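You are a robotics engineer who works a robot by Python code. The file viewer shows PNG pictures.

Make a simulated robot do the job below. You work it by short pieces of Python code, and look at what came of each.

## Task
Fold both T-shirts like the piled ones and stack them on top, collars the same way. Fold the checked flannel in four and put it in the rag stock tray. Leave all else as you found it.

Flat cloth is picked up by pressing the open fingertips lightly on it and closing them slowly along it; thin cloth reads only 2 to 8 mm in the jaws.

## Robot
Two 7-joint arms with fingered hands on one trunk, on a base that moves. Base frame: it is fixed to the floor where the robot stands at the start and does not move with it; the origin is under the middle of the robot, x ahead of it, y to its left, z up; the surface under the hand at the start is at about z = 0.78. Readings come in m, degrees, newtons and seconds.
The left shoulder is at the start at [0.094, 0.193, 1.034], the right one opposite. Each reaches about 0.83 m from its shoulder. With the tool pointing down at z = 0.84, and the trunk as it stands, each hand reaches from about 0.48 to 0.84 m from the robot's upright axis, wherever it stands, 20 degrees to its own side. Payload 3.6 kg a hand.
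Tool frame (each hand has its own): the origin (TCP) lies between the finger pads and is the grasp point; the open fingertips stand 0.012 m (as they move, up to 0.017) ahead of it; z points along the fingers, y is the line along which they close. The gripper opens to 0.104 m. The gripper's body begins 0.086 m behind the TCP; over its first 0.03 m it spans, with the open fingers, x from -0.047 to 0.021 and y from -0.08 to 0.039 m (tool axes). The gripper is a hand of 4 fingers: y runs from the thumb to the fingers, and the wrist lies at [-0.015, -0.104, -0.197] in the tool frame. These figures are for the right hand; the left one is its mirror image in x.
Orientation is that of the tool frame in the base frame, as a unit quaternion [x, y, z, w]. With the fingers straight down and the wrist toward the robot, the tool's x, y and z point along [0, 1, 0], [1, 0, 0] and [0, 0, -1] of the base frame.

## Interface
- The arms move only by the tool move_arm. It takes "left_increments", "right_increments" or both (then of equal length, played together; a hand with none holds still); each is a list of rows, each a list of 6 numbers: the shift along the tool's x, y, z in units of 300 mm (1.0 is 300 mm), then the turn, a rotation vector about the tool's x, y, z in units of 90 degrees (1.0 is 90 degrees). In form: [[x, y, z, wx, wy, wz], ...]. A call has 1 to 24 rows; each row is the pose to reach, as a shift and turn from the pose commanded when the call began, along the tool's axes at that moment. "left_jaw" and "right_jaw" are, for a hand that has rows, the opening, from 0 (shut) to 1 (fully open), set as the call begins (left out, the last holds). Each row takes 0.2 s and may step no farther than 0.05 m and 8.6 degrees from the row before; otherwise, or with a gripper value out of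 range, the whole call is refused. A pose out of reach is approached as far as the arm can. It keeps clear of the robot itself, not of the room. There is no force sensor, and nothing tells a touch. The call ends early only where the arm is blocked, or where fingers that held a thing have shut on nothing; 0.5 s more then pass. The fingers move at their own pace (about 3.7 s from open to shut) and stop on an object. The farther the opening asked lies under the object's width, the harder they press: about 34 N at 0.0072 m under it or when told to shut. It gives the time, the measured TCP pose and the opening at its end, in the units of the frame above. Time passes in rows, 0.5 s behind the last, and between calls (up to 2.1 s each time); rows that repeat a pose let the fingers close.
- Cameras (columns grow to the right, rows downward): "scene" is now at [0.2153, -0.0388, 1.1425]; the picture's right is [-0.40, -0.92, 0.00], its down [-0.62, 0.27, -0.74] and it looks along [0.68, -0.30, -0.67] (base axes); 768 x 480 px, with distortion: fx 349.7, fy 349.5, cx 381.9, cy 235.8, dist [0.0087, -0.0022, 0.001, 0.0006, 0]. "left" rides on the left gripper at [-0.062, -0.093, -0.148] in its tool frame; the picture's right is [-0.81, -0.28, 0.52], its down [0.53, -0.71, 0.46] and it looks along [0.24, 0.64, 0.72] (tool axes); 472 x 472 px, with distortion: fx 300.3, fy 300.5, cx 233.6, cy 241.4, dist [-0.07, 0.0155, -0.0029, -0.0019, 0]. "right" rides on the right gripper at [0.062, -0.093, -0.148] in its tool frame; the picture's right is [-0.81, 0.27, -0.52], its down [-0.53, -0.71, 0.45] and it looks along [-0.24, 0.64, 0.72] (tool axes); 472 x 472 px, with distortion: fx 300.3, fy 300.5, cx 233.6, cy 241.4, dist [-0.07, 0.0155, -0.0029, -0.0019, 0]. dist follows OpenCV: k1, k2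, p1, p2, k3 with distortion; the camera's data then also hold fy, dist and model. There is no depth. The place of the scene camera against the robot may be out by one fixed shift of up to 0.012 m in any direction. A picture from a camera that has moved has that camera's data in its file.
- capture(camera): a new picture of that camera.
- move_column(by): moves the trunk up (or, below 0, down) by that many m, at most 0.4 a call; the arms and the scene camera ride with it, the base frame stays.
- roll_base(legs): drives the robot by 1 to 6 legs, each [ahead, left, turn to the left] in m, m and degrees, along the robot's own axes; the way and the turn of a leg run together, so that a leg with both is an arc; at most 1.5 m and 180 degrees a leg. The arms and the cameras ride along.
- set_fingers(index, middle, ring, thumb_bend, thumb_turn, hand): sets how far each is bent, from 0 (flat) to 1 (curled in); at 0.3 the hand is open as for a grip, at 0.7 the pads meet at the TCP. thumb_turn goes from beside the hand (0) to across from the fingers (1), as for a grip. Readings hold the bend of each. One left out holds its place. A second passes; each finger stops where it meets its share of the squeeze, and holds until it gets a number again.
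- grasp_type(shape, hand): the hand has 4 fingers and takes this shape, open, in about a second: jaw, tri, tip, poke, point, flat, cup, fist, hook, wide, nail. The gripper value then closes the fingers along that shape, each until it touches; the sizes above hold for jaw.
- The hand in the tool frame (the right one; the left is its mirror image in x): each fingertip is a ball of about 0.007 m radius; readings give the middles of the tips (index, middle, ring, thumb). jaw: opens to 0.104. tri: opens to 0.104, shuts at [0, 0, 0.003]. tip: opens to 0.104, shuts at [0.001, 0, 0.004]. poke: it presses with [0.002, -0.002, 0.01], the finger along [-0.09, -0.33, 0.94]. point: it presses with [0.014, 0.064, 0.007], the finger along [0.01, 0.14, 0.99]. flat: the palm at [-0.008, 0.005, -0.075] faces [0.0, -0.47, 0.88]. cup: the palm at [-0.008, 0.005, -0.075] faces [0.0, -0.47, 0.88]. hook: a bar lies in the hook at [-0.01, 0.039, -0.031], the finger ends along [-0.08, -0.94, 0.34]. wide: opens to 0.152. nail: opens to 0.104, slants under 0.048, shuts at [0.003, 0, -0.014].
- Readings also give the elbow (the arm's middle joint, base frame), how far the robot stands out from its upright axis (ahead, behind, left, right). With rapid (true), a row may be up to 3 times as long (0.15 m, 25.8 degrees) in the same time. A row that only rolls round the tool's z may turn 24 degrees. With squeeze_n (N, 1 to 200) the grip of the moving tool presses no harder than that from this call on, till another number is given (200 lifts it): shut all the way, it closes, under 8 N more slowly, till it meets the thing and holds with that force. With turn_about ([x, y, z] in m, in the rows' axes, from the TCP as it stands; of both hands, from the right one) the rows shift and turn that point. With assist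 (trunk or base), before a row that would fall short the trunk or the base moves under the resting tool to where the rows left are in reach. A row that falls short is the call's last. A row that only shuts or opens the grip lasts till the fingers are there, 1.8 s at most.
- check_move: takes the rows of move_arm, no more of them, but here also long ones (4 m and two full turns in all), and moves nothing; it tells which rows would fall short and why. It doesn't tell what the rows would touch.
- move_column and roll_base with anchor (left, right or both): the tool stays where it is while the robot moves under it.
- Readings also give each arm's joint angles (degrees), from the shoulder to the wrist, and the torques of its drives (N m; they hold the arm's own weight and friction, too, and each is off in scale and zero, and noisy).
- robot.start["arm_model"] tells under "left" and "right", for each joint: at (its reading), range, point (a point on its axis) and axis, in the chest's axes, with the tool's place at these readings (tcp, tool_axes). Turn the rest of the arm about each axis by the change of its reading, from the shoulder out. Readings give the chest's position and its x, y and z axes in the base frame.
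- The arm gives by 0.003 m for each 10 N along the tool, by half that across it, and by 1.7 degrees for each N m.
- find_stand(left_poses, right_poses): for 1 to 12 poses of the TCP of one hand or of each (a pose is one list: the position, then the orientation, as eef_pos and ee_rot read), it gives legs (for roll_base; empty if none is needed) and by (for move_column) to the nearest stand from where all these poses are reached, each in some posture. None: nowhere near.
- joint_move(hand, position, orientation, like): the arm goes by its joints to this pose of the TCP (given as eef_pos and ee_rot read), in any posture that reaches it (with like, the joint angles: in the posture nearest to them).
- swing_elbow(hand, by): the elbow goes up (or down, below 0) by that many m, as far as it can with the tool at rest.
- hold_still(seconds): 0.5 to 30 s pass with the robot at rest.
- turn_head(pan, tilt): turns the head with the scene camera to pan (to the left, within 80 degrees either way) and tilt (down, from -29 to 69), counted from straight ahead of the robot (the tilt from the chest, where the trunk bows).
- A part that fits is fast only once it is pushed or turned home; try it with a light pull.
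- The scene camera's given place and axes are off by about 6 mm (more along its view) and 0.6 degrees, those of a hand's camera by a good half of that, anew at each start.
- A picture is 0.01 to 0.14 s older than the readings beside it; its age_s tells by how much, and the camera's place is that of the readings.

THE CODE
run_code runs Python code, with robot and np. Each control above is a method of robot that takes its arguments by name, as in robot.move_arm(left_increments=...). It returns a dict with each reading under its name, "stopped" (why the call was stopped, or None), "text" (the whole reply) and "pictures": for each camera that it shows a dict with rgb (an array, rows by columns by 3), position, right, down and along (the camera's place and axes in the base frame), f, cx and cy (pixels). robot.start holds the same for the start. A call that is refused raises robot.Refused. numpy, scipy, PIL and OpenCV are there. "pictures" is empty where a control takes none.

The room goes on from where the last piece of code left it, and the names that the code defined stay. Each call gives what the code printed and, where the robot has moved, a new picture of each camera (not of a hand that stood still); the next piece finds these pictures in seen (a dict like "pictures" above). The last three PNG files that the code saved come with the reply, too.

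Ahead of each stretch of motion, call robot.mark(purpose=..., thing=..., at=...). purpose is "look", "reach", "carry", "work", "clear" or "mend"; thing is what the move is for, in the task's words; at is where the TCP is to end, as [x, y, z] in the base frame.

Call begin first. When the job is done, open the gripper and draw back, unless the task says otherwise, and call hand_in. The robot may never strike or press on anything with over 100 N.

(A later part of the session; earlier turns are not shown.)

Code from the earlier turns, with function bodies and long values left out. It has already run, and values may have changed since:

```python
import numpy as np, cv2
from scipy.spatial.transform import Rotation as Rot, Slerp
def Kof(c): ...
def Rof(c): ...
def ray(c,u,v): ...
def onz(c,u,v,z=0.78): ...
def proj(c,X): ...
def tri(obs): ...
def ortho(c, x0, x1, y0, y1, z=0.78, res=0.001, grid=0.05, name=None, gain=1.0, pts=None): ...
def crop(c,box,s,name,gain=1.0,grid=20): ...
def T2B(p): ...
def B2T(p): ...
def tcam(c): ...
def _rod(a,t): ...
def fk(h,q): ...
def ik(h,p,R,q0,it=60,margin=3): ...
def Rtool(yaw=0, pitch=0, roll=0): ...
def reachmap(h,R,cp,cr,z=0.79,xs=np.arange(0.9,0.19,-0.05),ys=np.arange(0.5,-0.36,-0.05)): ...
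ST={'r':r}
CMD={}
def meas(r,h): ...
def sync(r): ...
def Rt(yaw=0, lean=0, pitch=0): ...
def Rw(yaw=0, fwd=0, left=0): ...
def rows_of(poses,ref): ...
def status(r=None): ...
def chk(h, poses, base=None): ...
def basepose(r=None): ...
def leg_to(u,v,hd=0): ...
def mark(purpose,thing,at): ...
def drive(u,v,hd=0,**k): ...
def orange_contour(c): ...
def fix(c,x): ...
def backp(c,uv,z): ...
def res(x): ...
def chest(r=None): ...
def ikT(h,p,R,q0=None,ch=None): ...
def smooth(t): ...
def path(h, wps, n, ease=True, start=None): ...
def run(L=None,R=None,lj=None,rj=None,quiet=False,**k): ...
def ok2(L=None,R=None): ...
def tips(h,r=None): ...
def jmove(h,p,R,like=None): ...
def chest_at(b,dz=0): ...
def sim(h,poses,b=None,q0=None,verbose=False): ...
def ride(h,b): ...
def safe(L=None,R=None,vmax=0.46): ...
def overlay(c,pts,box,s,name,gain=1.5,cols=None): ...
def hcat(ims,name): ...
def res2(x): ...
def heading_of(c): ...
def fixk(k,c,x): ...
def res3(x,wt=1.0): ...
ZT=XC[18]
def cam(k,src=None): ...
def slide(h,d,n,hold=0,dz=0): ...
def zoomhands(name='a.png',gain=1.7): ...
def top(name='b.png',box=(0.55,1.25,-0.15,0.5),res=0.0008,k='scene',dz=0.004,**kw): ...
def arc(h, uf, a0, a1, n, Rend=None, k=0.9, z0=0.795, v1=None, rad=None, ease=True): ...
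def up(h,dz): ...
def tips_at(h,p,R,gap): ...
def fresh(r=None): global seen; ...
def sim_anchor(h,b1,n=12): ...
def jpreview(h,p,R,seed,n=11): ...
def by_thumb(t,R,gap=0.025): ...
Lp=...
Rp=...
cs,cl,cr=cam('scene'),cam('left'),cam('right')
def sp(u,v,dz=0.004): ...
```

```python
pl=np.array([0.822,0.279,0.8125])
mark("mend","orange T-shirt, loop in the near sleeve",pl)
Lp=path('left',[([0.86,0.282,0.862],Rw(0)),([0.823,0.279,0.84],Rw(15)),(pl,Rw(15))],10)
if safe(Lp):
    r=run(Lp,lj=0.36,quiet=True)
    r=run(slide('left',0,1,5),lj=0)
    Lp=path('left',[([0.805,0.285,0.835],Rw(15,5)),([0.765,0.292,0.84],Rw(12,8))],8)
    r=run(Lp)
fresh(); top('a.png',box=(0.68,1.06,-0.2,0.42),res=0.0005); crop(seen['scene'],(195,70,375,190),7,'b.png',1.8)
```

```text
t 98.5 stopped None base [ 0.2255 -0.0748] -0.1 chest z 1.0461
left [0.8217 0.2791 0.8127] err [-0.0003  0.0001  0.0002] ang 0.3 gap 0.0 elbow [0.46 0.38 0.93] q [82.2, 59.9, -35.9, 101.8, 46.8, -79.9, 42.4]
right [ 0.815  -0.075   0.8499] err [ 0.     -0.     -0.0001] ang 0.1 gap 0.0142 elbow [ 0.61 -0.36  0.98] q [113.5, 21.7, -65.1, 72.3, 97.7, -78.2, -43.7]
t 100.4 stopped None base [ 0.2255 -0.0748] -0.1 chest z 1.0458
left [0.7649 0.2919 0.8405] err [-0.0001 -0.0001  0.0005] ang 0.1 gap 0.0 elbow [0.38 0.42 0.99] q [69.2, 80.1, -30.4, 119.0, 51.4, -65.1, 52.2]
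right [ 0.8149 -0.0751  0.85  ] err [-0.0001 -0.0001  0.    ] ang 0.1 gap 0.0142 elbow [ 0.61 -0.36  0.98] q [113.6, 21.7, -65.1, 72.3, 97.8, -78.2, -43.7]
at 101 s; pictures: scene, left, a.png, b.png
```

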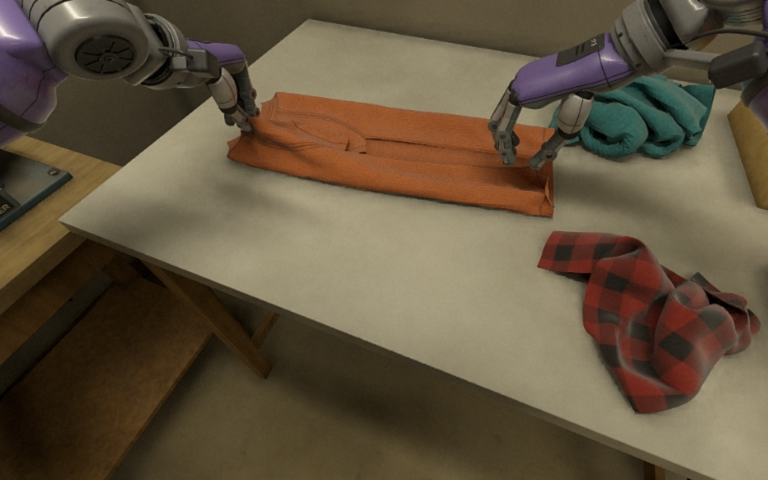

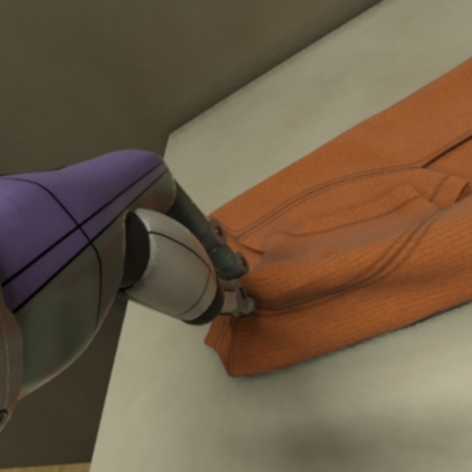

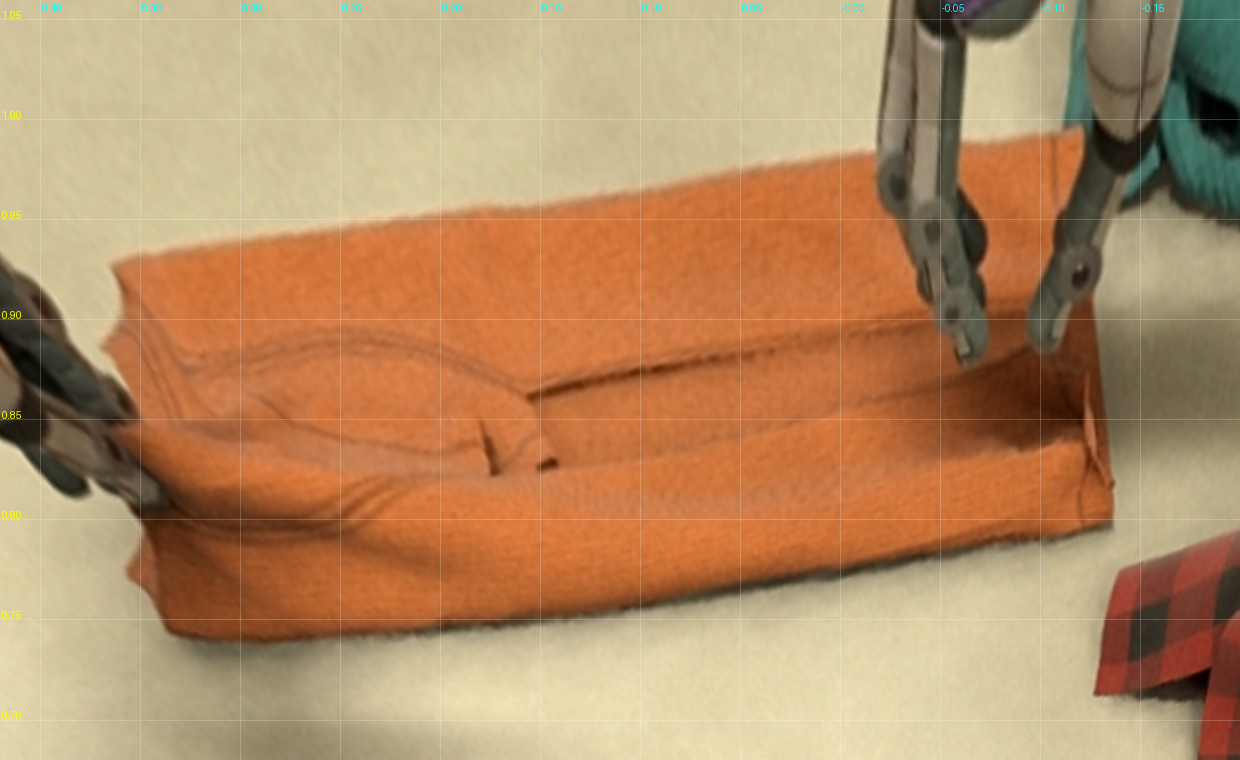

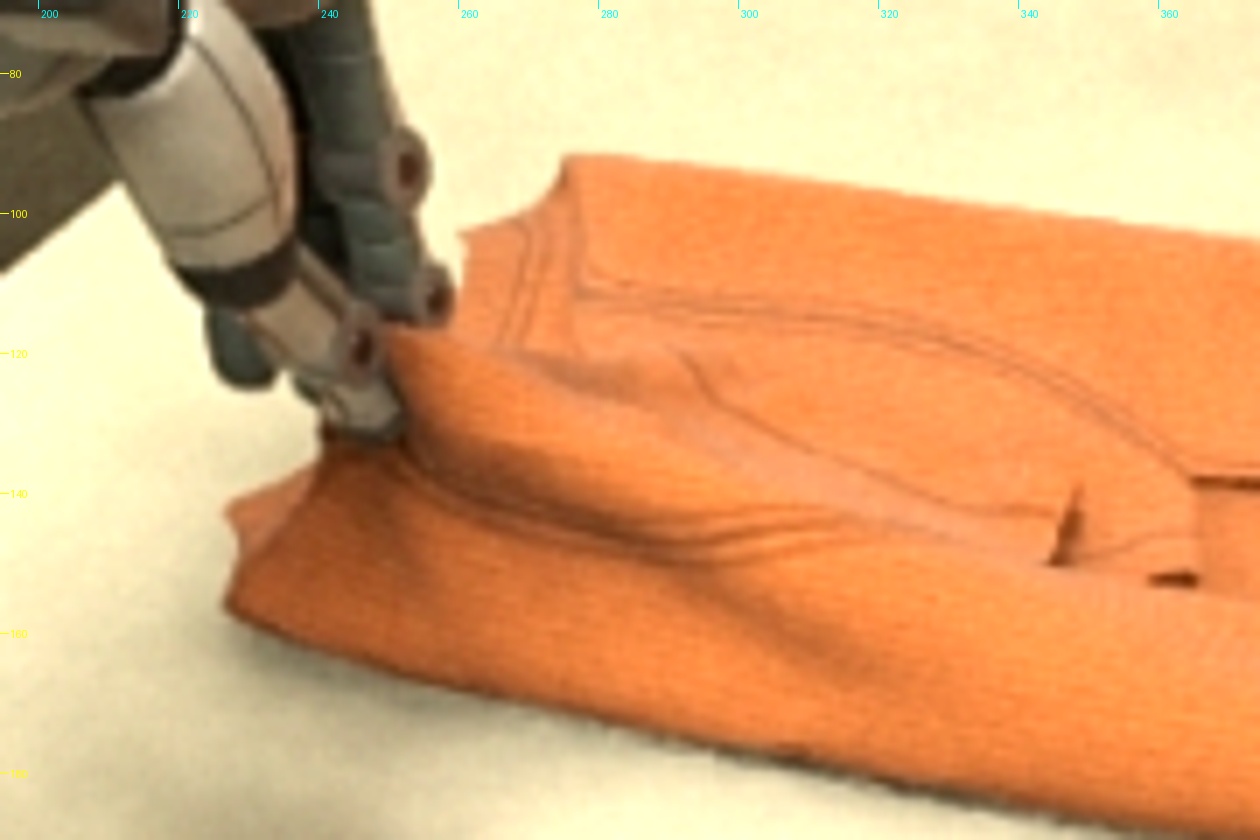

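```python
mark("mend","orange T-shirt, near shoulder",[0.772,0.293,0.808])
Lp=path('left',[([0.763,0.293,0.822],Rw(12,4)),([0.772,0.293,0.807],Rw(10,0))],6)
r=run(Lp,quiet=True)
Lp=path('left',[([0.775,0.293,0.807],Rw(10,0)),([0.79,0.293,0.809],Rw(8,0)),([0.83,0.31,0.87],Rw(-5,0))],10)
r=run(Lp,lj=0.3)
fresh(); top('a.png',box=(0.68,1.06,-0.2,0.42),res=0.0005); crop(seen['scene'],(195,70,375,190),7,'b.png',1.8)
```

```text
t 104.6 stopped None base [ 0.2255 -0.0748] -0.1 chest z 1.0458
left [0.8293 0.3097 0.8699] err [-0.0007 -0.0003 -0.0001] ang 0.1 gap 0.0313 elbow [0.46 0.39 0.96] q [89.5, 62.4, -32.2, 91.2, 65.6, -77.4, 11.3]
right [ 0.8151 -0.0751  0.8499] err [ 0.0001 -0.0001 -0.0001] ang 0.1 gap 0.0142 elbow [ 0.61 -0.36  0.98] q [113.6, 21.7, -65.1, 72.3, 97.7, -78.2, -43.7]
at 105 s; pictures: scene, left, a.png, b.png
```

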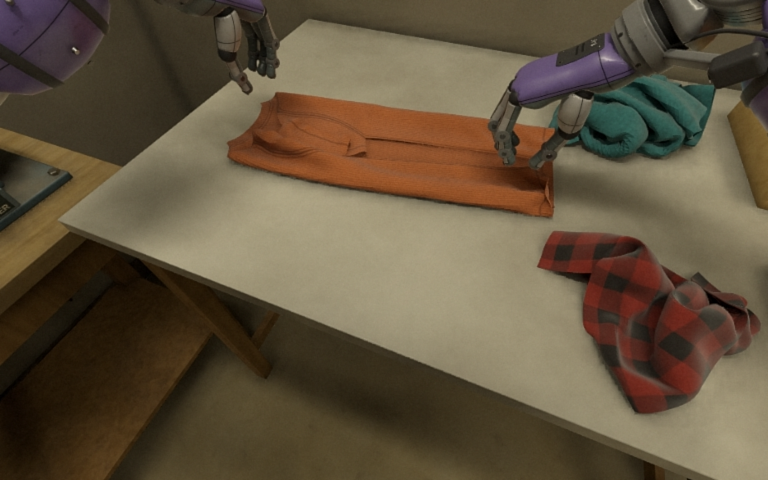

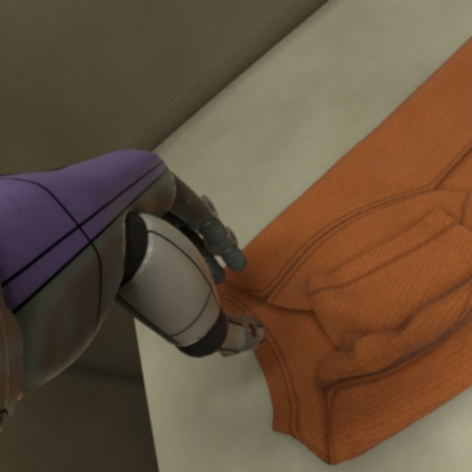

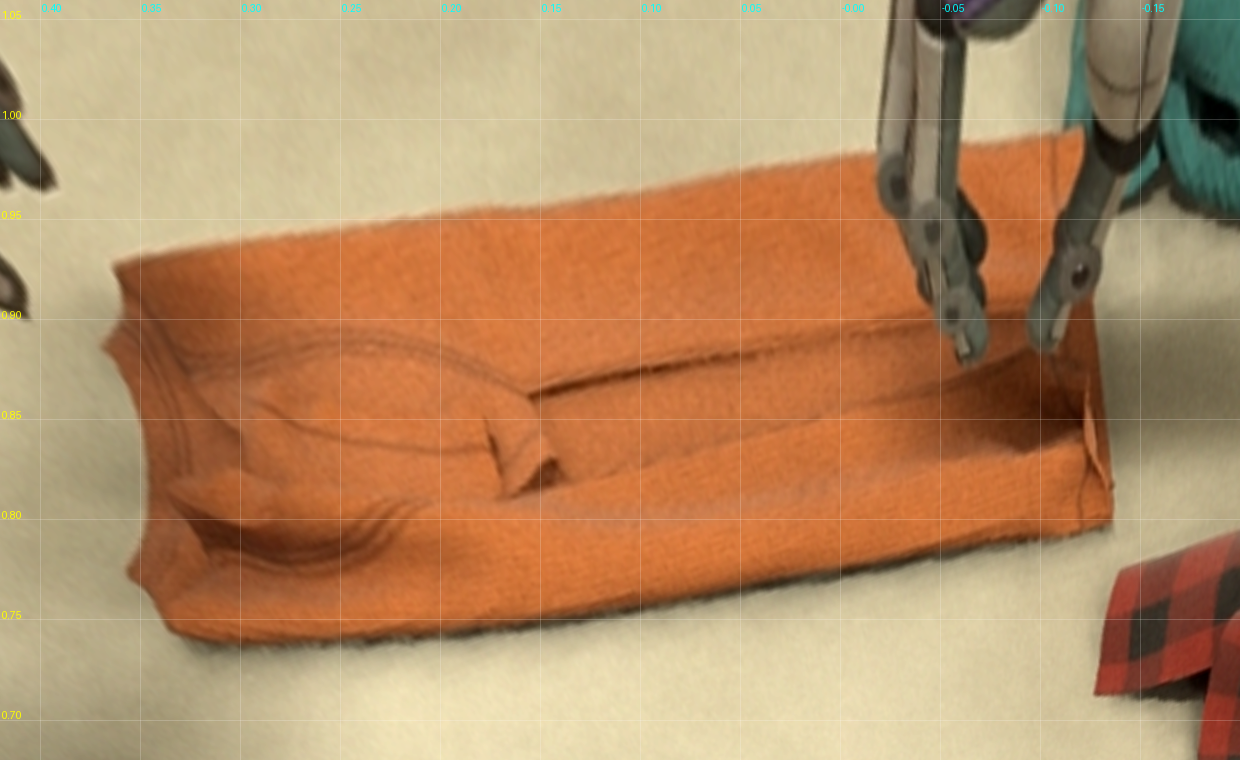

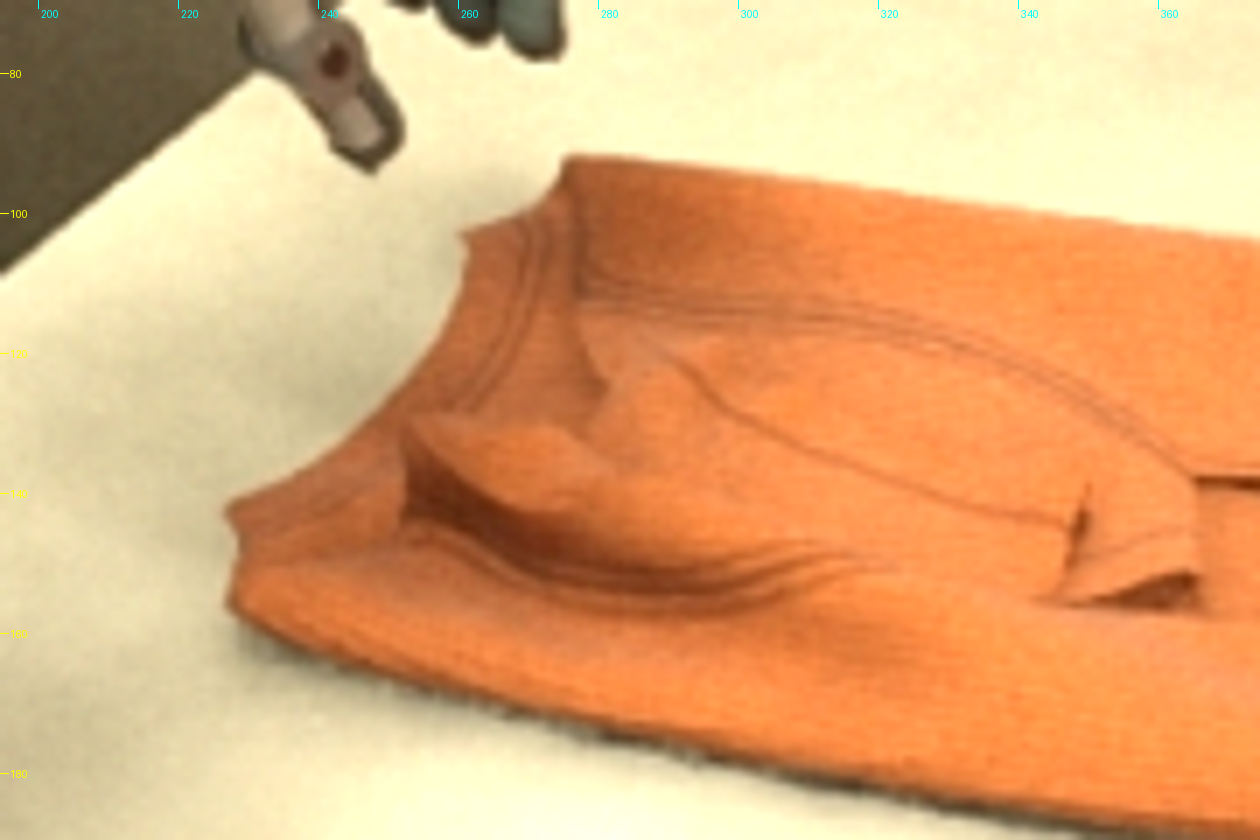

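```python
ax=np.array([-0.133,0.991,0]); lat=np.array([0.991,0.133,0])   # toward collar, toward far side
def half_paths(sL,sR,startL,startR,pull=0.045,Lh=0.205,pe=(-15,35),yl=-82,yr=98):
    out=[]
    for s,st,yaw,p_end,sg in ((sL,startL,yl,pe[0],-1),(sR,startR,yr,pe[1],1)):
        s=np.array(s); c=s+ax*pull
        W=[(s,Rt(yaw)),(c+[0,0,0.012],Rt(yaw))]
        for a in (35,65,90,115,145,168):
            t=np.radians(a); W.append((c-ax*Lh*(1-np.cos(t))+np.array([0,0,0.012+0.8*Lh*np.sin(t)]),Rt(yaw,0,p_end*a/168)))
        out.append(W)
    return out
WL,WR=half_paths([0.895,0.325,0.795],[0.768,0.312,0.795],None,None)
for b in ((0.33,0.0,0),(0.36,0.0,0),(0.36,0.03,0),(0.36,0.0,10),(0.38,0.02,10),(0.38,-0.02,15),(0.40,0.0,5)):
    o=[]
    for h,W,seed in (('left',WL,[105,60,-55,75,110,-85,-60]),('right',WR,[110,0,-60,70,80,-70,-20])):
        Q=path(h,W[1:],30,start=W[0]); E,EL,q=sim(h,[W[0]]*2+Q,b,q0=seed)
        o.append('%s err %.3f elbow maxv %s minz %s q4min %d q6min %d q2 %d..%d'%(h[0],E[1:].max(),EL[EL[:,1].argmax()].round(2),EL[EL[:,2].argmin()].round(2),q[:,3].min(),q[:,5].min(),q[:,1].min(),q[:,1].max()))
    print(b,*o,sep='\n   ')
```

```text
(0.33, 0.0, 0)
   l err 0.000 elbow maxv [0.6  0.44 0.98] minz [0.61 0.44 0.97] q4min 56 q6min -100 q2 7..57
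   r err 0.035 elbow maxv [ 0.71 -0.06  1.02] minz [ 0.62 -0.41  0.93] q4min 57 q6min -64 q2 -20..48
(0.36, 0.0, 0)
   l err 0.000 elbow maxv [0.6  0.46 0.98] minz [0.61 0.46 0.97] q4min 69 q6min -99 q2 12..64
   r err 0.031 elbow maxv [ 0.74 -0.06  1.04] minz [ 0.64 -0.42  0.93] q4min 64 q6min -67 q2 -20..52
(0.36, 0.03, 0)
   l err 0.000 elbow maxv [0.6  0.49 0.98] minz [0.61 0.48 0.97] q4min 64 q6min -97 q2 7..64
   r err 0.000 elbow maxv [ 0.73 -0.03  0.99] minz [ 0.62 -0.39  0.9 ] q4min 64 q6min -69 q2 -20..51
(0.36, 0.0, 10)
   l err 0.000 elbow maxv [0.6  0.45 0.98] minz [0.61 0.44 0.96] q4min 52 q6min -98 q2 -5..46
   r err 0.000 elbow maxv [ 0.75 -0.03  0.95] minz [ 0.63 -0.39  0.85] q4min 69 q6min -75 q2 -13..50
(0.38, 0.02, 10)
   l err 0.000 elbow maxv [0.6  0.48 0.97] minz [0.61 0.48 0.96] q4min 58 q6min -96 q2 -4..50
   r err 0.000 elbow maxv [ 0.77 -0.03  0.94] minz [ 0.62 -0.38  0.86] q4min 79 q6min -75 q2 -9..53
(0.38, -0.02, 15)
   l err 0.000 elbow maxv [0.61 0.44 0.98] minz [0.61 0.43 0.96] q4min 55 q6min -99 q2 -7..42
   r err 0.000 elbow maxv [ 0.78 -0.03  0.94] minz [ 0.64 -0.42  0.87] q4min 73 q6min -74 q2 -10..57
(0.4, 0.0, 5)
   l err 0.000 elbow maxv [0.6  0.48 0.98] minz [0.61 0.48 0.97] q4min 76 q6min -97 q2 9..63
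   r err 0.000 elbow maxv [ 0.77 -0.03  0.95] minz [ 0.64 -0.39  0.84] q4min 71 q6min -75 q2 -20..46
at 105 s; pictures: none, as the robot has not moved
```

```python
mark("reach","orange T-shirt, shoulders",[0.88,0.50,0.94])
r=robot.move_column(by=0.07); sync(r); status(r); print(r['chest position'],r['chest axes'],r['trunk travel left (down, up)'],r['head pan, tilt'])
def relchest():
    b=basepose(); cp,cr=chest(); Rz=Rot.from_euler('z',-b[2],degrees=True).as_matrix(); return Rz@(cp-[b[0],b[1],0]),Rz@cr
CP0,CR0=relchest(); print(CP0,CR0)
b1=(0.38,-0.02,15)
print(ride('left',b1)[0],ride('right',b1)[0])
for h,W in (('left',WL),('right',WR)):
    Q=path(h,[(W[0][0]+[0,0,0.04],W[0][1]),W[0]],14,start=ride(h,b1))+path(h,W[1:],30,start=W[0]); E,EL,q=sim(h,Q,b1)
    print('%s err %.3f elbow maxv %s minz %s q4min %d q6min %d q2 %d..%d'%(h[0],E.max(),EL[EL[:,1].argmax()].round(2),EL[EL[:,2].argmin()].round(2),q[:,3].min(),q[:,5].min(),q[:,1].min(),q[:,1].max()),EL[0].round(2))
```

```text
t 106.0 stopped None base [ 0.2256 -0.0747] -0.1 chest z 1.1117
left [0.8302 0.3099 0.9389] err [0. 0. 0.] ang 0.0 gap 0.0313 elbow [0.47 0.36 1.  ] q [82.3, 53.5, -20.0, 87.9, 57.5, -84.7, 6.0]
right [ 0.815  -0.075   0.9192] err [0. 0. 0.] ang 0.0 gap 0.0142 elbow [ 0.6  -0.32  1.  ] q [100.0, 11.9, -40.9, 67.8, 78.1, -93.2, -46.7]
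[0.2728, -0.1277, 1.1117] [[0.8278, -0.1558, -0.5389], [0.185, 0.9827, -0.0001], [0.5296, -0.0996, 0.8424]] [-0.332, 0.204] [21.9, 52.1]
[ 0.0659 -0.001   1.1117] [[ 0.8423  0.0011  0.5389]
 [-0.0009  1.     -0.0005]
 [-0.5389 -0.0001  0.8424]]
[0.8636 0.5089 0.9389] [0.9491 0.1333 0.9192]
l err 0.000 elbow maxv [0.51 0.46 1.  ] minz [0.61 0.38 0.96] q4min 50 q6min -107 q2 -12..53 [0.51 0.46 1.  ]
r err 0.000 elbow maxv [ 0.73 -0.02  0.94] minz [ 0.61 -0.35  0.85] q4min 67 q6min -92 q2 -14..37 [ 0.8  -0.15  1.  ]
at 106 s; pictures: scene, right, left
```

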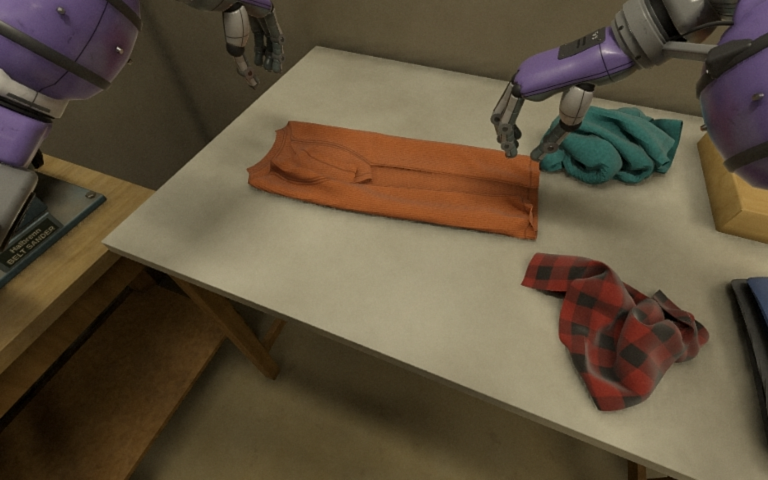

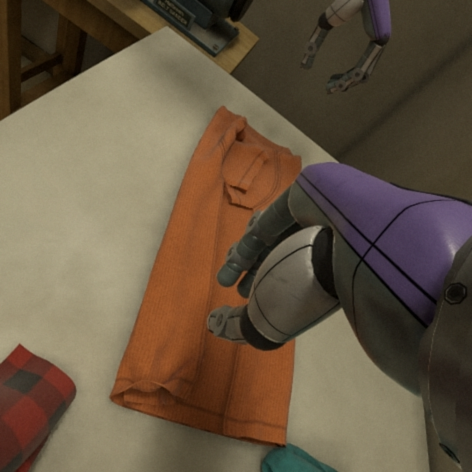

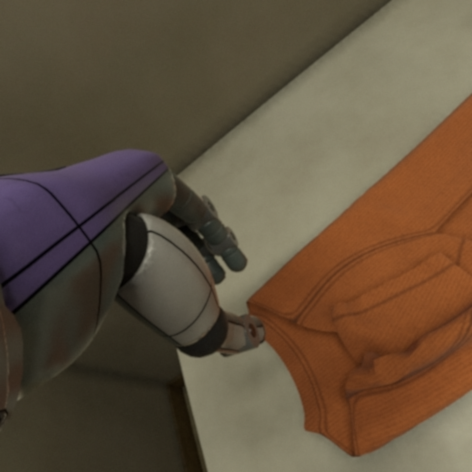

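```python
def swing_sim(h,p,R,q,by,ch):
    cp,cr=ch; q=np.array(q,float); z0=None
    for k in range(200):
        P_,R_,pts,axs=fk(h,q); el=cr@pts[3]+cp
        if z0 is None: z0=el[2]
        if (el[2]-z0)*np.sign(by)>=abs(by): break
        J=np.vstack([np.cross(axs,P_-pts).T,0.25*axs.T]); n=np.linalg.svd(J)[2][-1]
        g=(cr@(np.cross(axs[:3],pts[3]-pts[:3]).T@n[:3]))[2]
        q,e,_=ik(h,cr.T@(p-cp),cr.T@R,q+n*np.sign(g*by)*1.5)
    return q
def rep(h,Q,b,q0):
    E,EL,q=sim(h,Q,b,q0=q0)
    print('%s err %.3f elbow maxv %s minz %s q4 %d..%d q6 %d..%d q2 %d..%d'%(h[0],E.max(),EL[EL[:,1].argmax()].round(2),EL[EL[:,2].argmin()].round(2),q[:,3].min(),q[:,3].max(),q[:,5].min(),q[:,5].max(),q[:,1].min(),q[:,1].max()),'end',q[-1].round(0)); return q[-1]
ql=sim_anchor('left',b1)
rep('left',path('left',[(WL[0][0]+[0,0,0.04],WL[0][1]),WL[0]],14)+path('left',WL[1:],30,start=WL[0]),b1,ql)
for by in (0,0.05,0.1):
  for pe in (20,35):
    WL,WR=half_paths([0.895,0.325,0.795],[0.768,0.312,0.795],None,None,pe=(-15,pe))
    st=ride('right',b1); q0=swing_sim('right',*st,ST['r']['right_joint angles'],by,chest_at(b1)) if by else ST['r']['right_joint angles']
    print(by,pe,end=' '); rep('right',path('right',[(WR[0][0]+[0,0,0.04],WR[0][1]),WR[0]],14,start=st)+path('right',WR[1:],30,start=WR[0]),b1,q0)
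top('a.png',box=(0.68,1.06,-0.2,0.42),res=0.0005)
```

```text
left anchor err 0.0 elbow max v [0.52 0.45 0.97] min z 0.97 [ 78.  48. -25. 120.  58. -94.  24.]
l err 0.000 elbow maxv [0.52 0.45 0.97] minz [0.61 0.39 0.96] q4 50..118 q6 -106..-86 q2 -11..47 end [103. -12. -58.  51.  67. -87. -43.]
0 20 r err 0.000 elbow maxv [ 0.73 -0.02  0.94] minz [ 0.64 -0.36  0.87] q4 67..122 q6 -92..-70 q2 -14..40 end [ 45.  41.  -6. 118.  94. -82. -49.]
0 35 r err 0.000 elbow maxv [ 0.73 -0.02  0.94] minz [ 0.61 -0.35  0.85] q4 67..122 q6 -92..-70 q2 -14..37 end [ 38.  36.   1. 112. 105. -80. -62.]
0.05 20 r err 0.000 elbow maxv [ 0.76 -0.03  1.  ] minz [ 0.78 -0.08  0.99] q4 67..122 q6 -77..-48 q2 -9..69 end [ 71.  69. -52. 118. 117. -49. -59.]
0.05 35 r err 0.000 elbow maxv [ 0.76 -0.03  1.  ] minz [ 0.65 -0.44  0.98] q4 67..122 q6 -77..-47 q2 -9..68 end [ 55.  68. -39. 112. 136. -49. -82.]
0.1 20 r err 0.000 elbow maxv [ 0.78 -0.03  1.07] minz [ 0.69 -0.44  1.06] q4 67..122 q6 -65..-37 q2 -10..73 end [102.  73. -88. 118. 129. -40. -68.]
0.1 35 r err 0.000 elbow maxv [ 0.78 -0.03  1.07] minz [ 0.67 -0.44  1.03] q4 67..122 q6 -65..-35 q2 -10..74 end [ 83.  74. -74. 112. 153. -42. -95.]
at 106 s; pictures: a.png
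```

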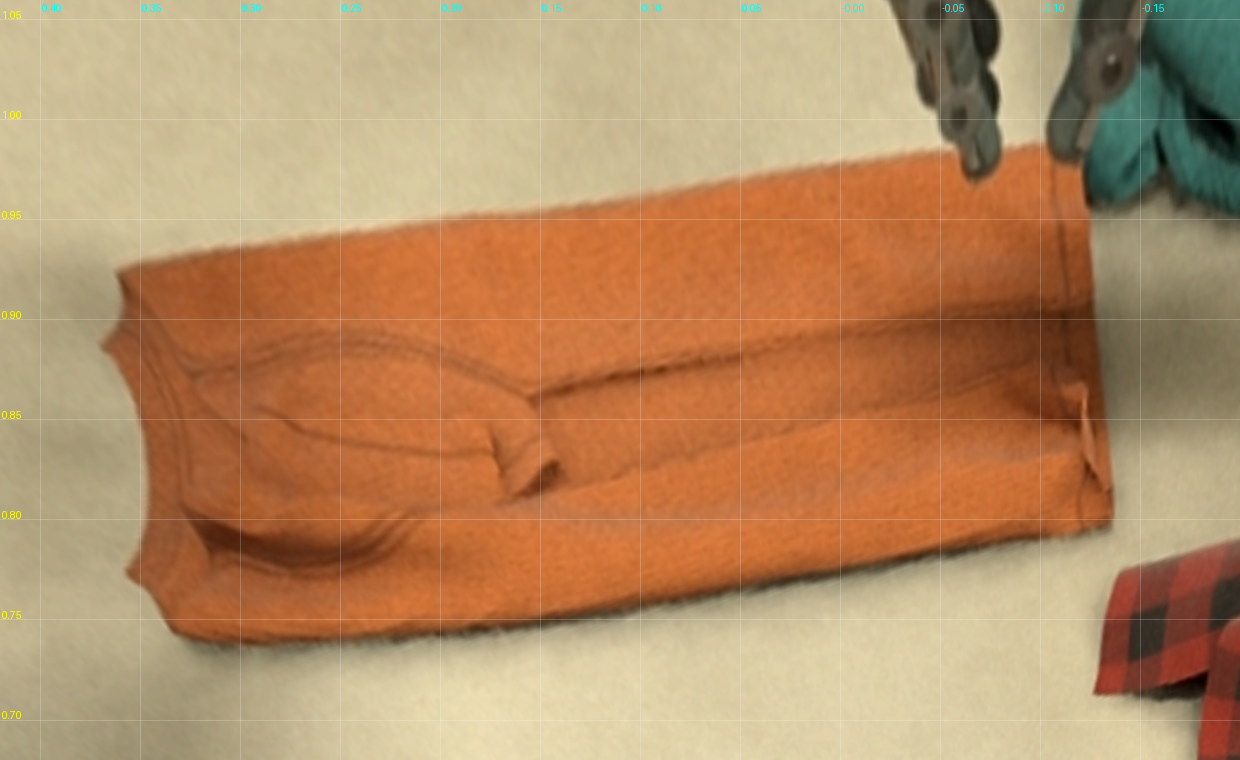

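```python
mark("reach","orange T-shirt, shoulders",[0.8965,0.3355,0.83])
r=robot.swing_elbow(hand='right',by=0.05); sync(r)
r=drive(*b1,anchor='left')
sL=np.array([0.8965,0.3355,0.83]); sR=np.array([0.761,0.319,0.83])
Lp=path('left',[([0.88,0.33,0.89],Rt(-55)),(sL,Rt(-82,0,4))],15)
Rp=path('right',[([0.80,0.24,0.89],Rt(100)),(sR,Rt(98,0,-4))],15)
if not r['stopped'] and safe(Lp,Rp): r=run(Lp,Rp,0.25,0.25)
fresh()
T=np.r_[tips_at('left',sL,Rt(-82),0.025),tips_at('right',sR,Rt(98),0.025)]
hcat([top(None,(0.71,0.95,0.24,0.41),0.00035,k,pts=T,grid=0.02,dz=0.006) for k in ('scene','left','right')],'a.png')
```

```text
t 111.2 stopped None base [ 0.3833 -0.0217] 15.0 chest z 1.1113
left [0.8315 0.3079 0.9403] err [0. 0. 0.] ang 0.0 gap 0.0313 elbow [0.52 0.45 0.97] q [78.2, 47.5, -24.4, 119.9, 57.9, -94.7, 24.0]
right [0.9497 0.1306 0.9202] err [0. 0. 0.] ang 0.0 gap 0.0142 elbow [ 0.82 -0.19  1.05] q [110.4, 19.6, -63.6, 67.9, 97.2, -79.7, -46.0]
t 114.6 stopped None base [ 0.3833 -0.0217] 15.1 chest z 1.1113
left [0.8965 0.3353 0.8295] err [ 0.     -0.0002 -0.0005] ang 0.1 gap 0.0249 elbow [0.62 0.39 0.98] q [91.4, 30.6, -33.5, 55.2, 86.8, -99.8, -82.5]
right [0.7612 0.3192 0.8296] err [ 0.0002  0.0002 -0.0004] ang 0.1 gap 0.0235 elbow [ 0.79 -0.06  1.03] q [108.1, -4.7, -84.5, 76.6, 76.3, -60.0, -3.5]
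at 115 s; pictures: scene, right, left, a.png
```

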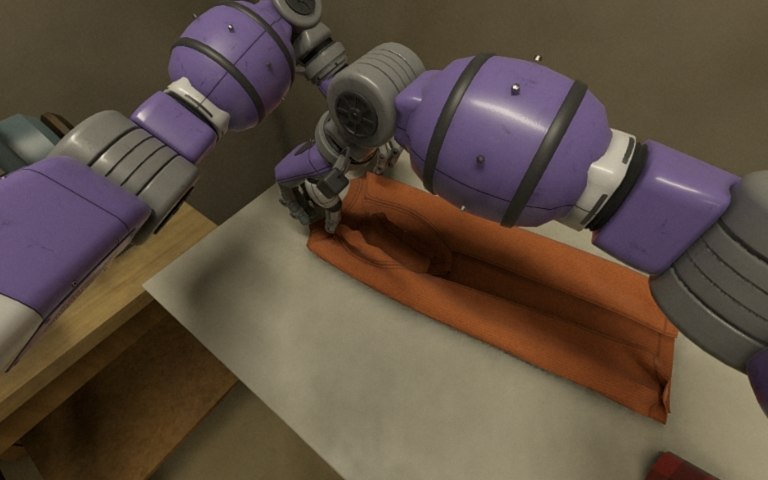

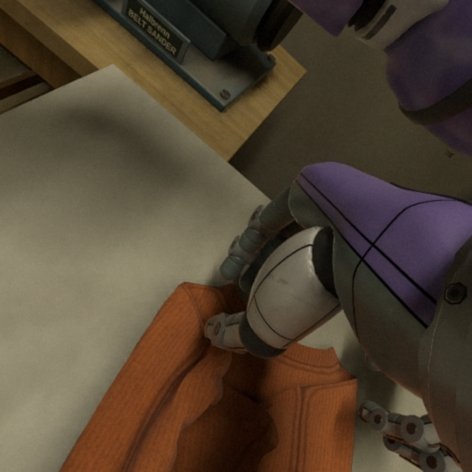

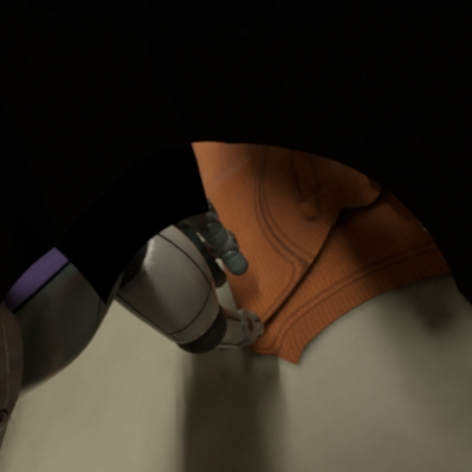

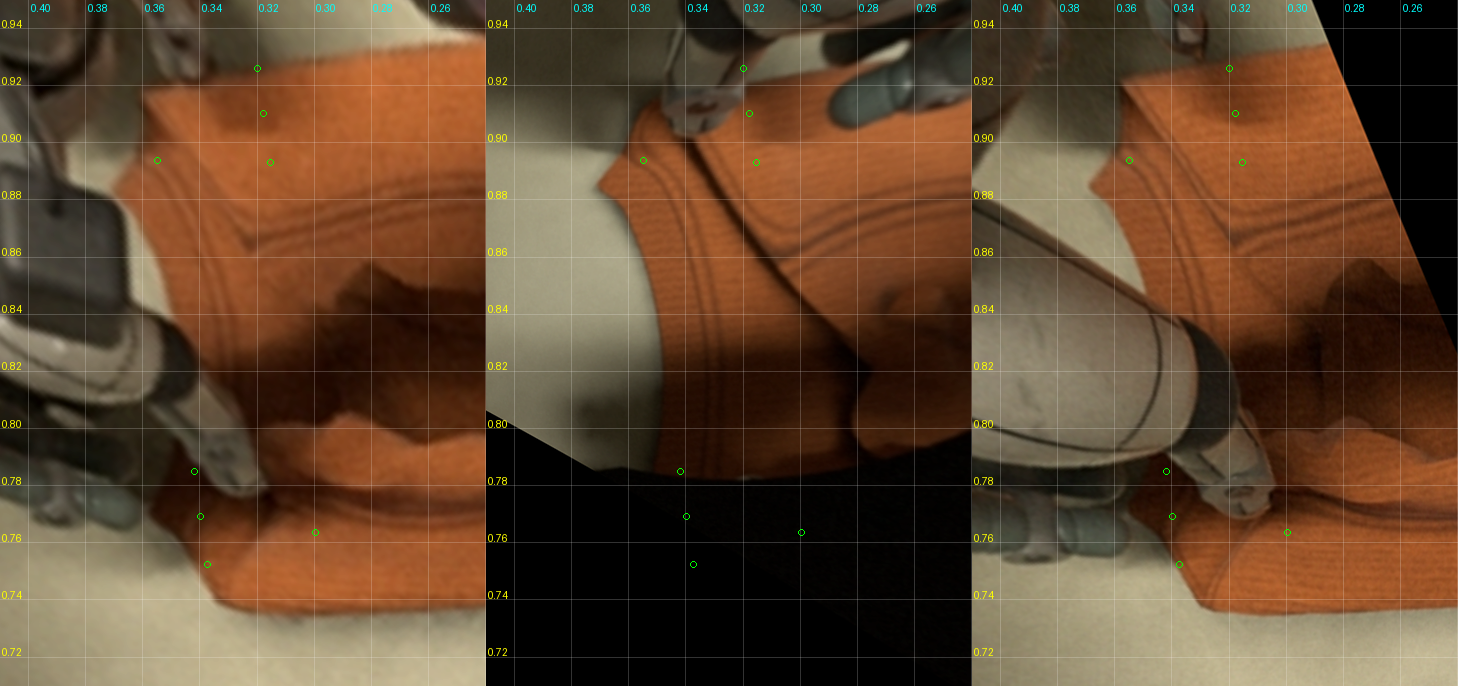

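```python
mark("reach","orange T-shirt, shoulders",[0.8965,0.3345,0.793])
r=run(path('left',[([0.8965,0.3345,0.793],Rt(-82,0,4))],5),path('right',[([0.760,0.316,0.793],Rt(98,0,-4))],5))
r=run(slide('left',0.011,4,2),slide('right',-0.011,4,2),0,0)
def half_wps(s,yaw,p0,p1,angles,pull,Lh,k=0.78,zend=0.016):
    c=np.array(s)+ax*pull; W=[]
    for a in angles:
        t=np.radians(a); W.append((c-ax*Lh*(1-np.cos(t))+np.array([0,0,0.008+zend*a/180+k*Lh*np.sin(t)]),Rt(yaw,0,p0+(p1-p0)*a/180)))
    return W
s0L=CMD['left'][0].copy(); s0R=CMD['right'][0].copy()
WL=half_wps(s0L,-82,4,-15,(0,30,55,75),0.045,0.20); WR=half_wps(s0R,98,-4,35,(0,30,55,75),0.045,0.20)
Lp=path('left',WL,17); Rp=path('right',WR,17)
mark("work","orange T-shirt, fold in half",Lp[-1][0])
if safe(Lp,Rp): r=run(Lp,Rp)
```

```text
t 116.0 stopped None base [ 0.3833 -0.0217] 15.1 chest z 1.1114
left [0.8967 0.3347 0.795 ] err [0.0002 0.0002 0.002 ] ang 0.1 gap 0.0255 elbow [0.61 0.38 0.97] q [89.2, 29.4, -33.9, 52.0, 85.4, -97.0, -86.6]
right [0.7601 0.317  0.7942] err [0.0001 0.001  0.0012] ang 0.3 gap 0.0238 elbow [ 0.78 -0.06  1.01] q [104.3, -4.5, -86.2, 75.4, 73.6, -57.1, -4.8]
t 117.7 stopped None base [ 0.3833 -0.0217] 15.0 chest z 1.1114
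left [0.8984 0.3231 0.7959] err [ 0.0003 -0.0005  0.0021] ang 0.3 gap 0.0 elbow [0.61 0.38 0.96] q [88.5, 29.0, -33.8, 54.2, 85.4, -96.4, -84.6]
right [0.7619 0.3055 0.7957] err [0.0004 0.0003 0.0019] ang 0.3 gap 0.0 elbow [ 0.79 -0.07  1.  ] q [104.3, -2.2, -86.1, 78.4, 73.3, -57.5, -4.1]
t 121.7 stopped None base [ 0.3833 -0.0217] 15.1 chest z 1.1106
left [0.9128 0.2212 0.9591] err [ 0.001  -0.0001 -0.    ] ang 0.2 gap 0.0 elbow [0.66 0.36 1.03] q [104.5, 23.3, -40.7, 71.2, 87.0, -103.5, -53.9]
right [0.7755 0.2028 0.9591] err [ 0.0003 -0.     -0.    ] ang 0.2 gap 0.0 elbow [ 0.82 -0.22  1.05] q [111.6, 24.9, -71.6, 110.0, 85.5, -57.1, -0.5]
at 122 s; pictures: scene, right, left
```

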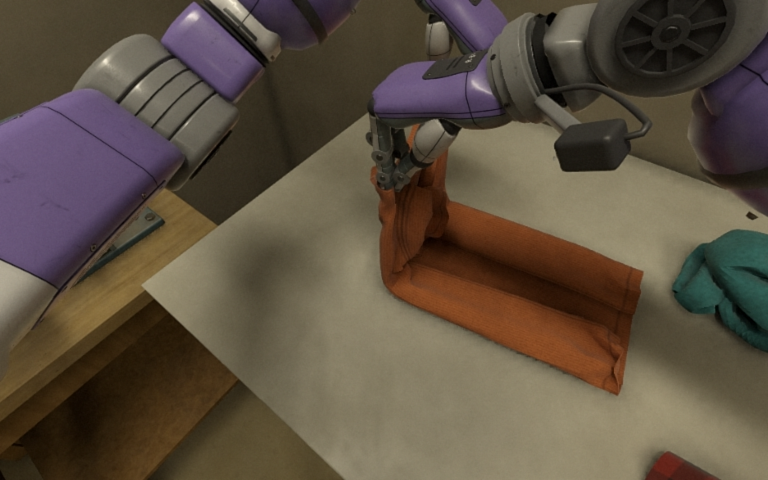

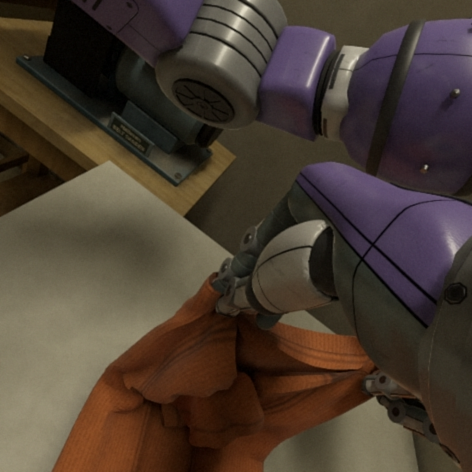

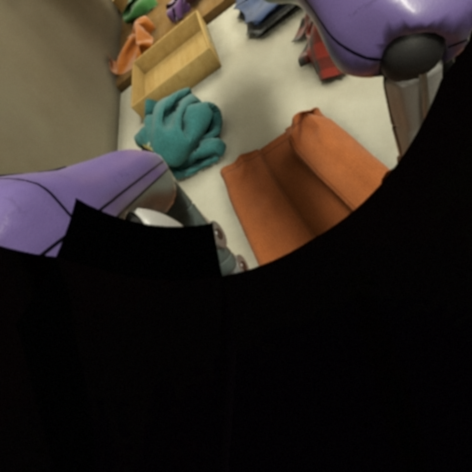

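```python
top('a.png',box=(0.68,1.06,-0.2,0.42),res=0.0005); crop(seen['right'],(50,260,420,472),4,'b.png',1.9)
```

```text
at 122 s; pictures: a.png, b.png
```

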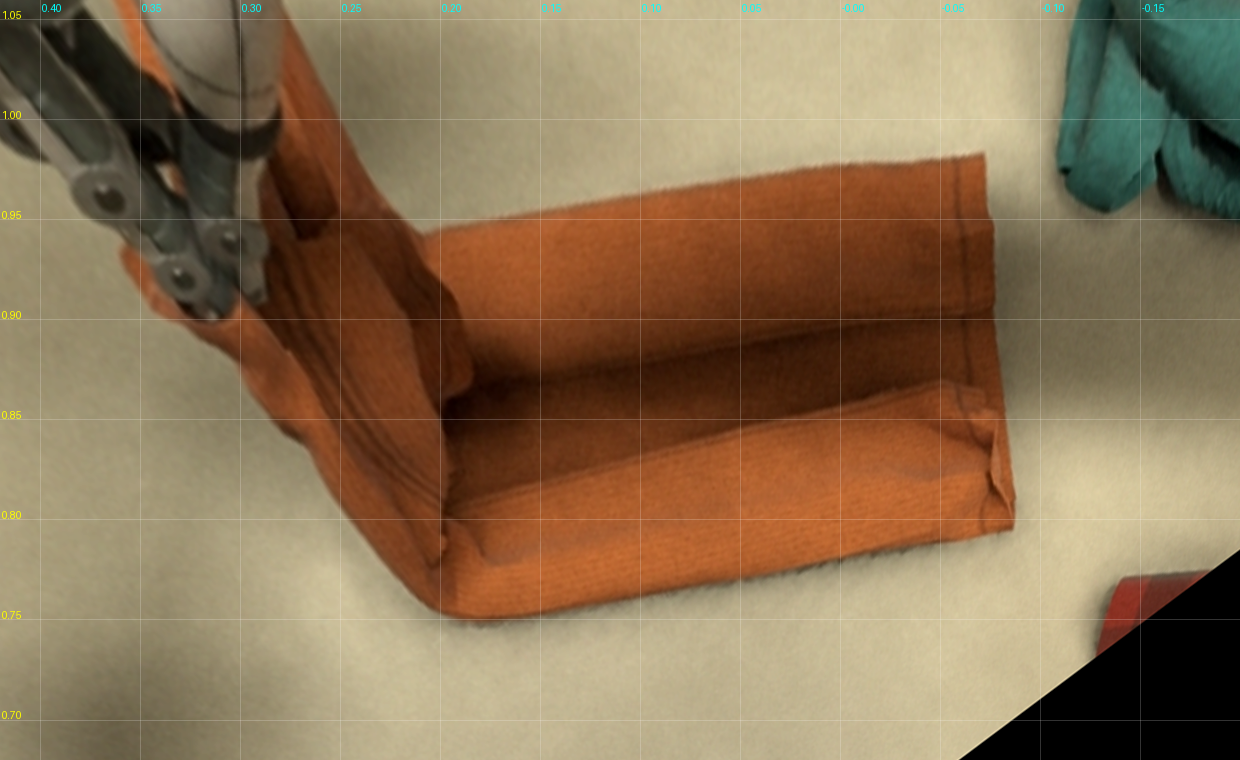

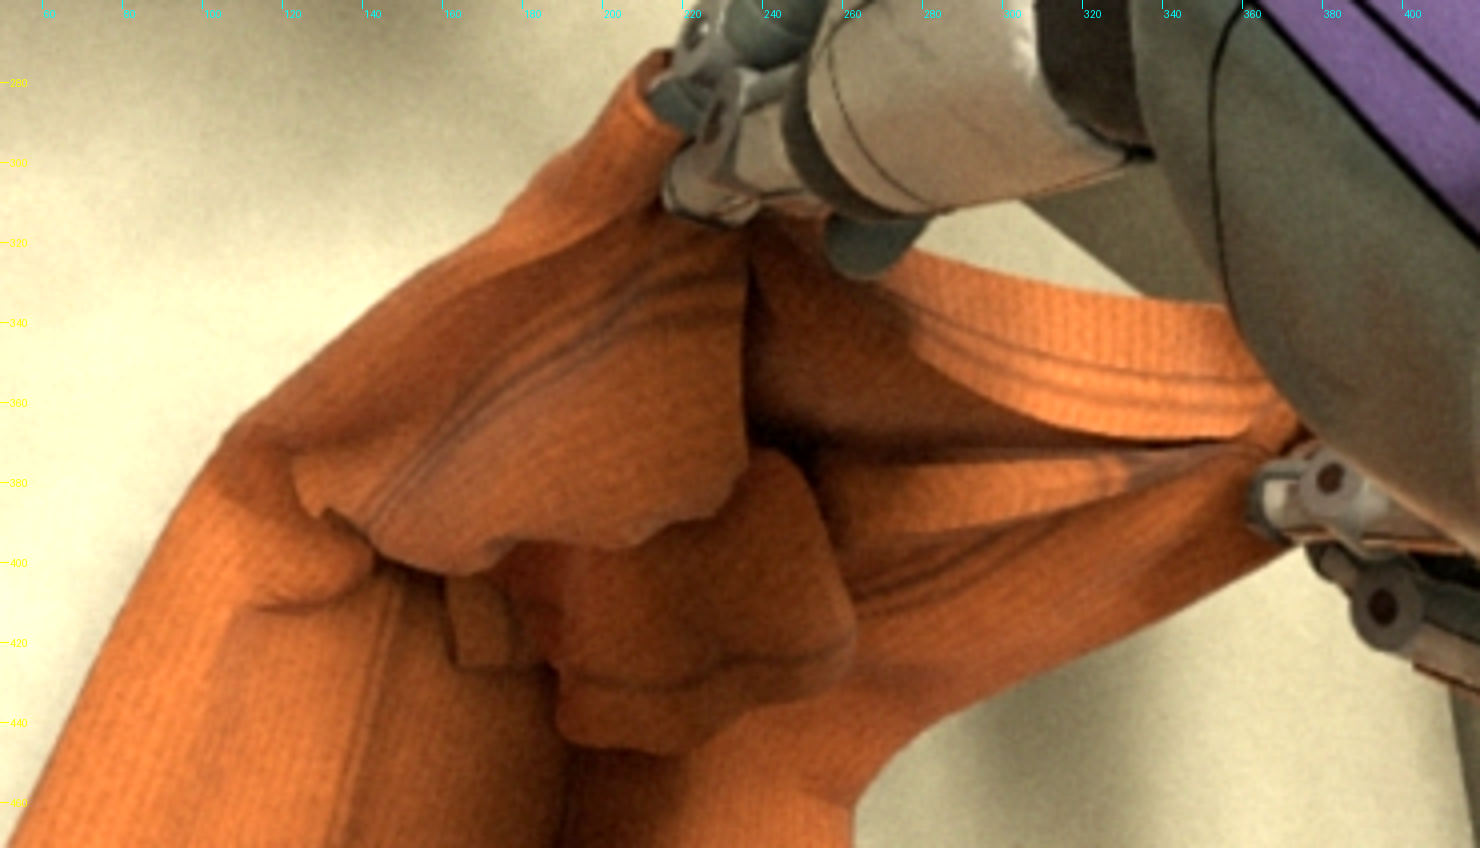

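```python
WL=half_wps(s0L+[0.005,0,0],-82,4,-15,(100,125,150,168,178),0.045,0.20); WR=half_wps(s0R+[0.005,0.002,0],98,-4,35,(100,125,150,168,178),0.045,0.20)
Lp=path('left',WL,18); Rp=path('right',WR,18); print(Lp[-1][0],Rp[-1][0])
mark("work","orange T-shirt, fold in half",Lp[-1][0])
if safe(Lp,Rp): r=run(Lp,Rp)
fresh(); top('a.png',box=(0.68,1.06,-0.2,0.3),res=0.0005,dz=0.015)
```

```text
[ 0.9502 -0.0281  0.823 ] [ 0.8137 -0.0446  0.823 ]
t 125.8 stopped None base [ 0.3833 -0.0217] 15.1 chest z 1.1108
left [ 0.95   -0.0279  0.8223] err [-0.0002  0.0001 -0.0007] ang 0.3 gap 0.0 elbow [0.72 0.19 1.05] q [112.7, -8.2, -83.7, 47.9, 92.6, -72.4, -43.8]
right [ 0.8139 -0.0447  0.8227] err [ 0.0002 -0.0002 -0.0003] ang 0.2 gap 0.0 elbow [ 0.66 -0.44  0.99] q [60.2, 68.7, -48.7, 110.3, 139.9, -46.0, -87.0]
at 126 s; pictures: scene, right, left, a.png
```

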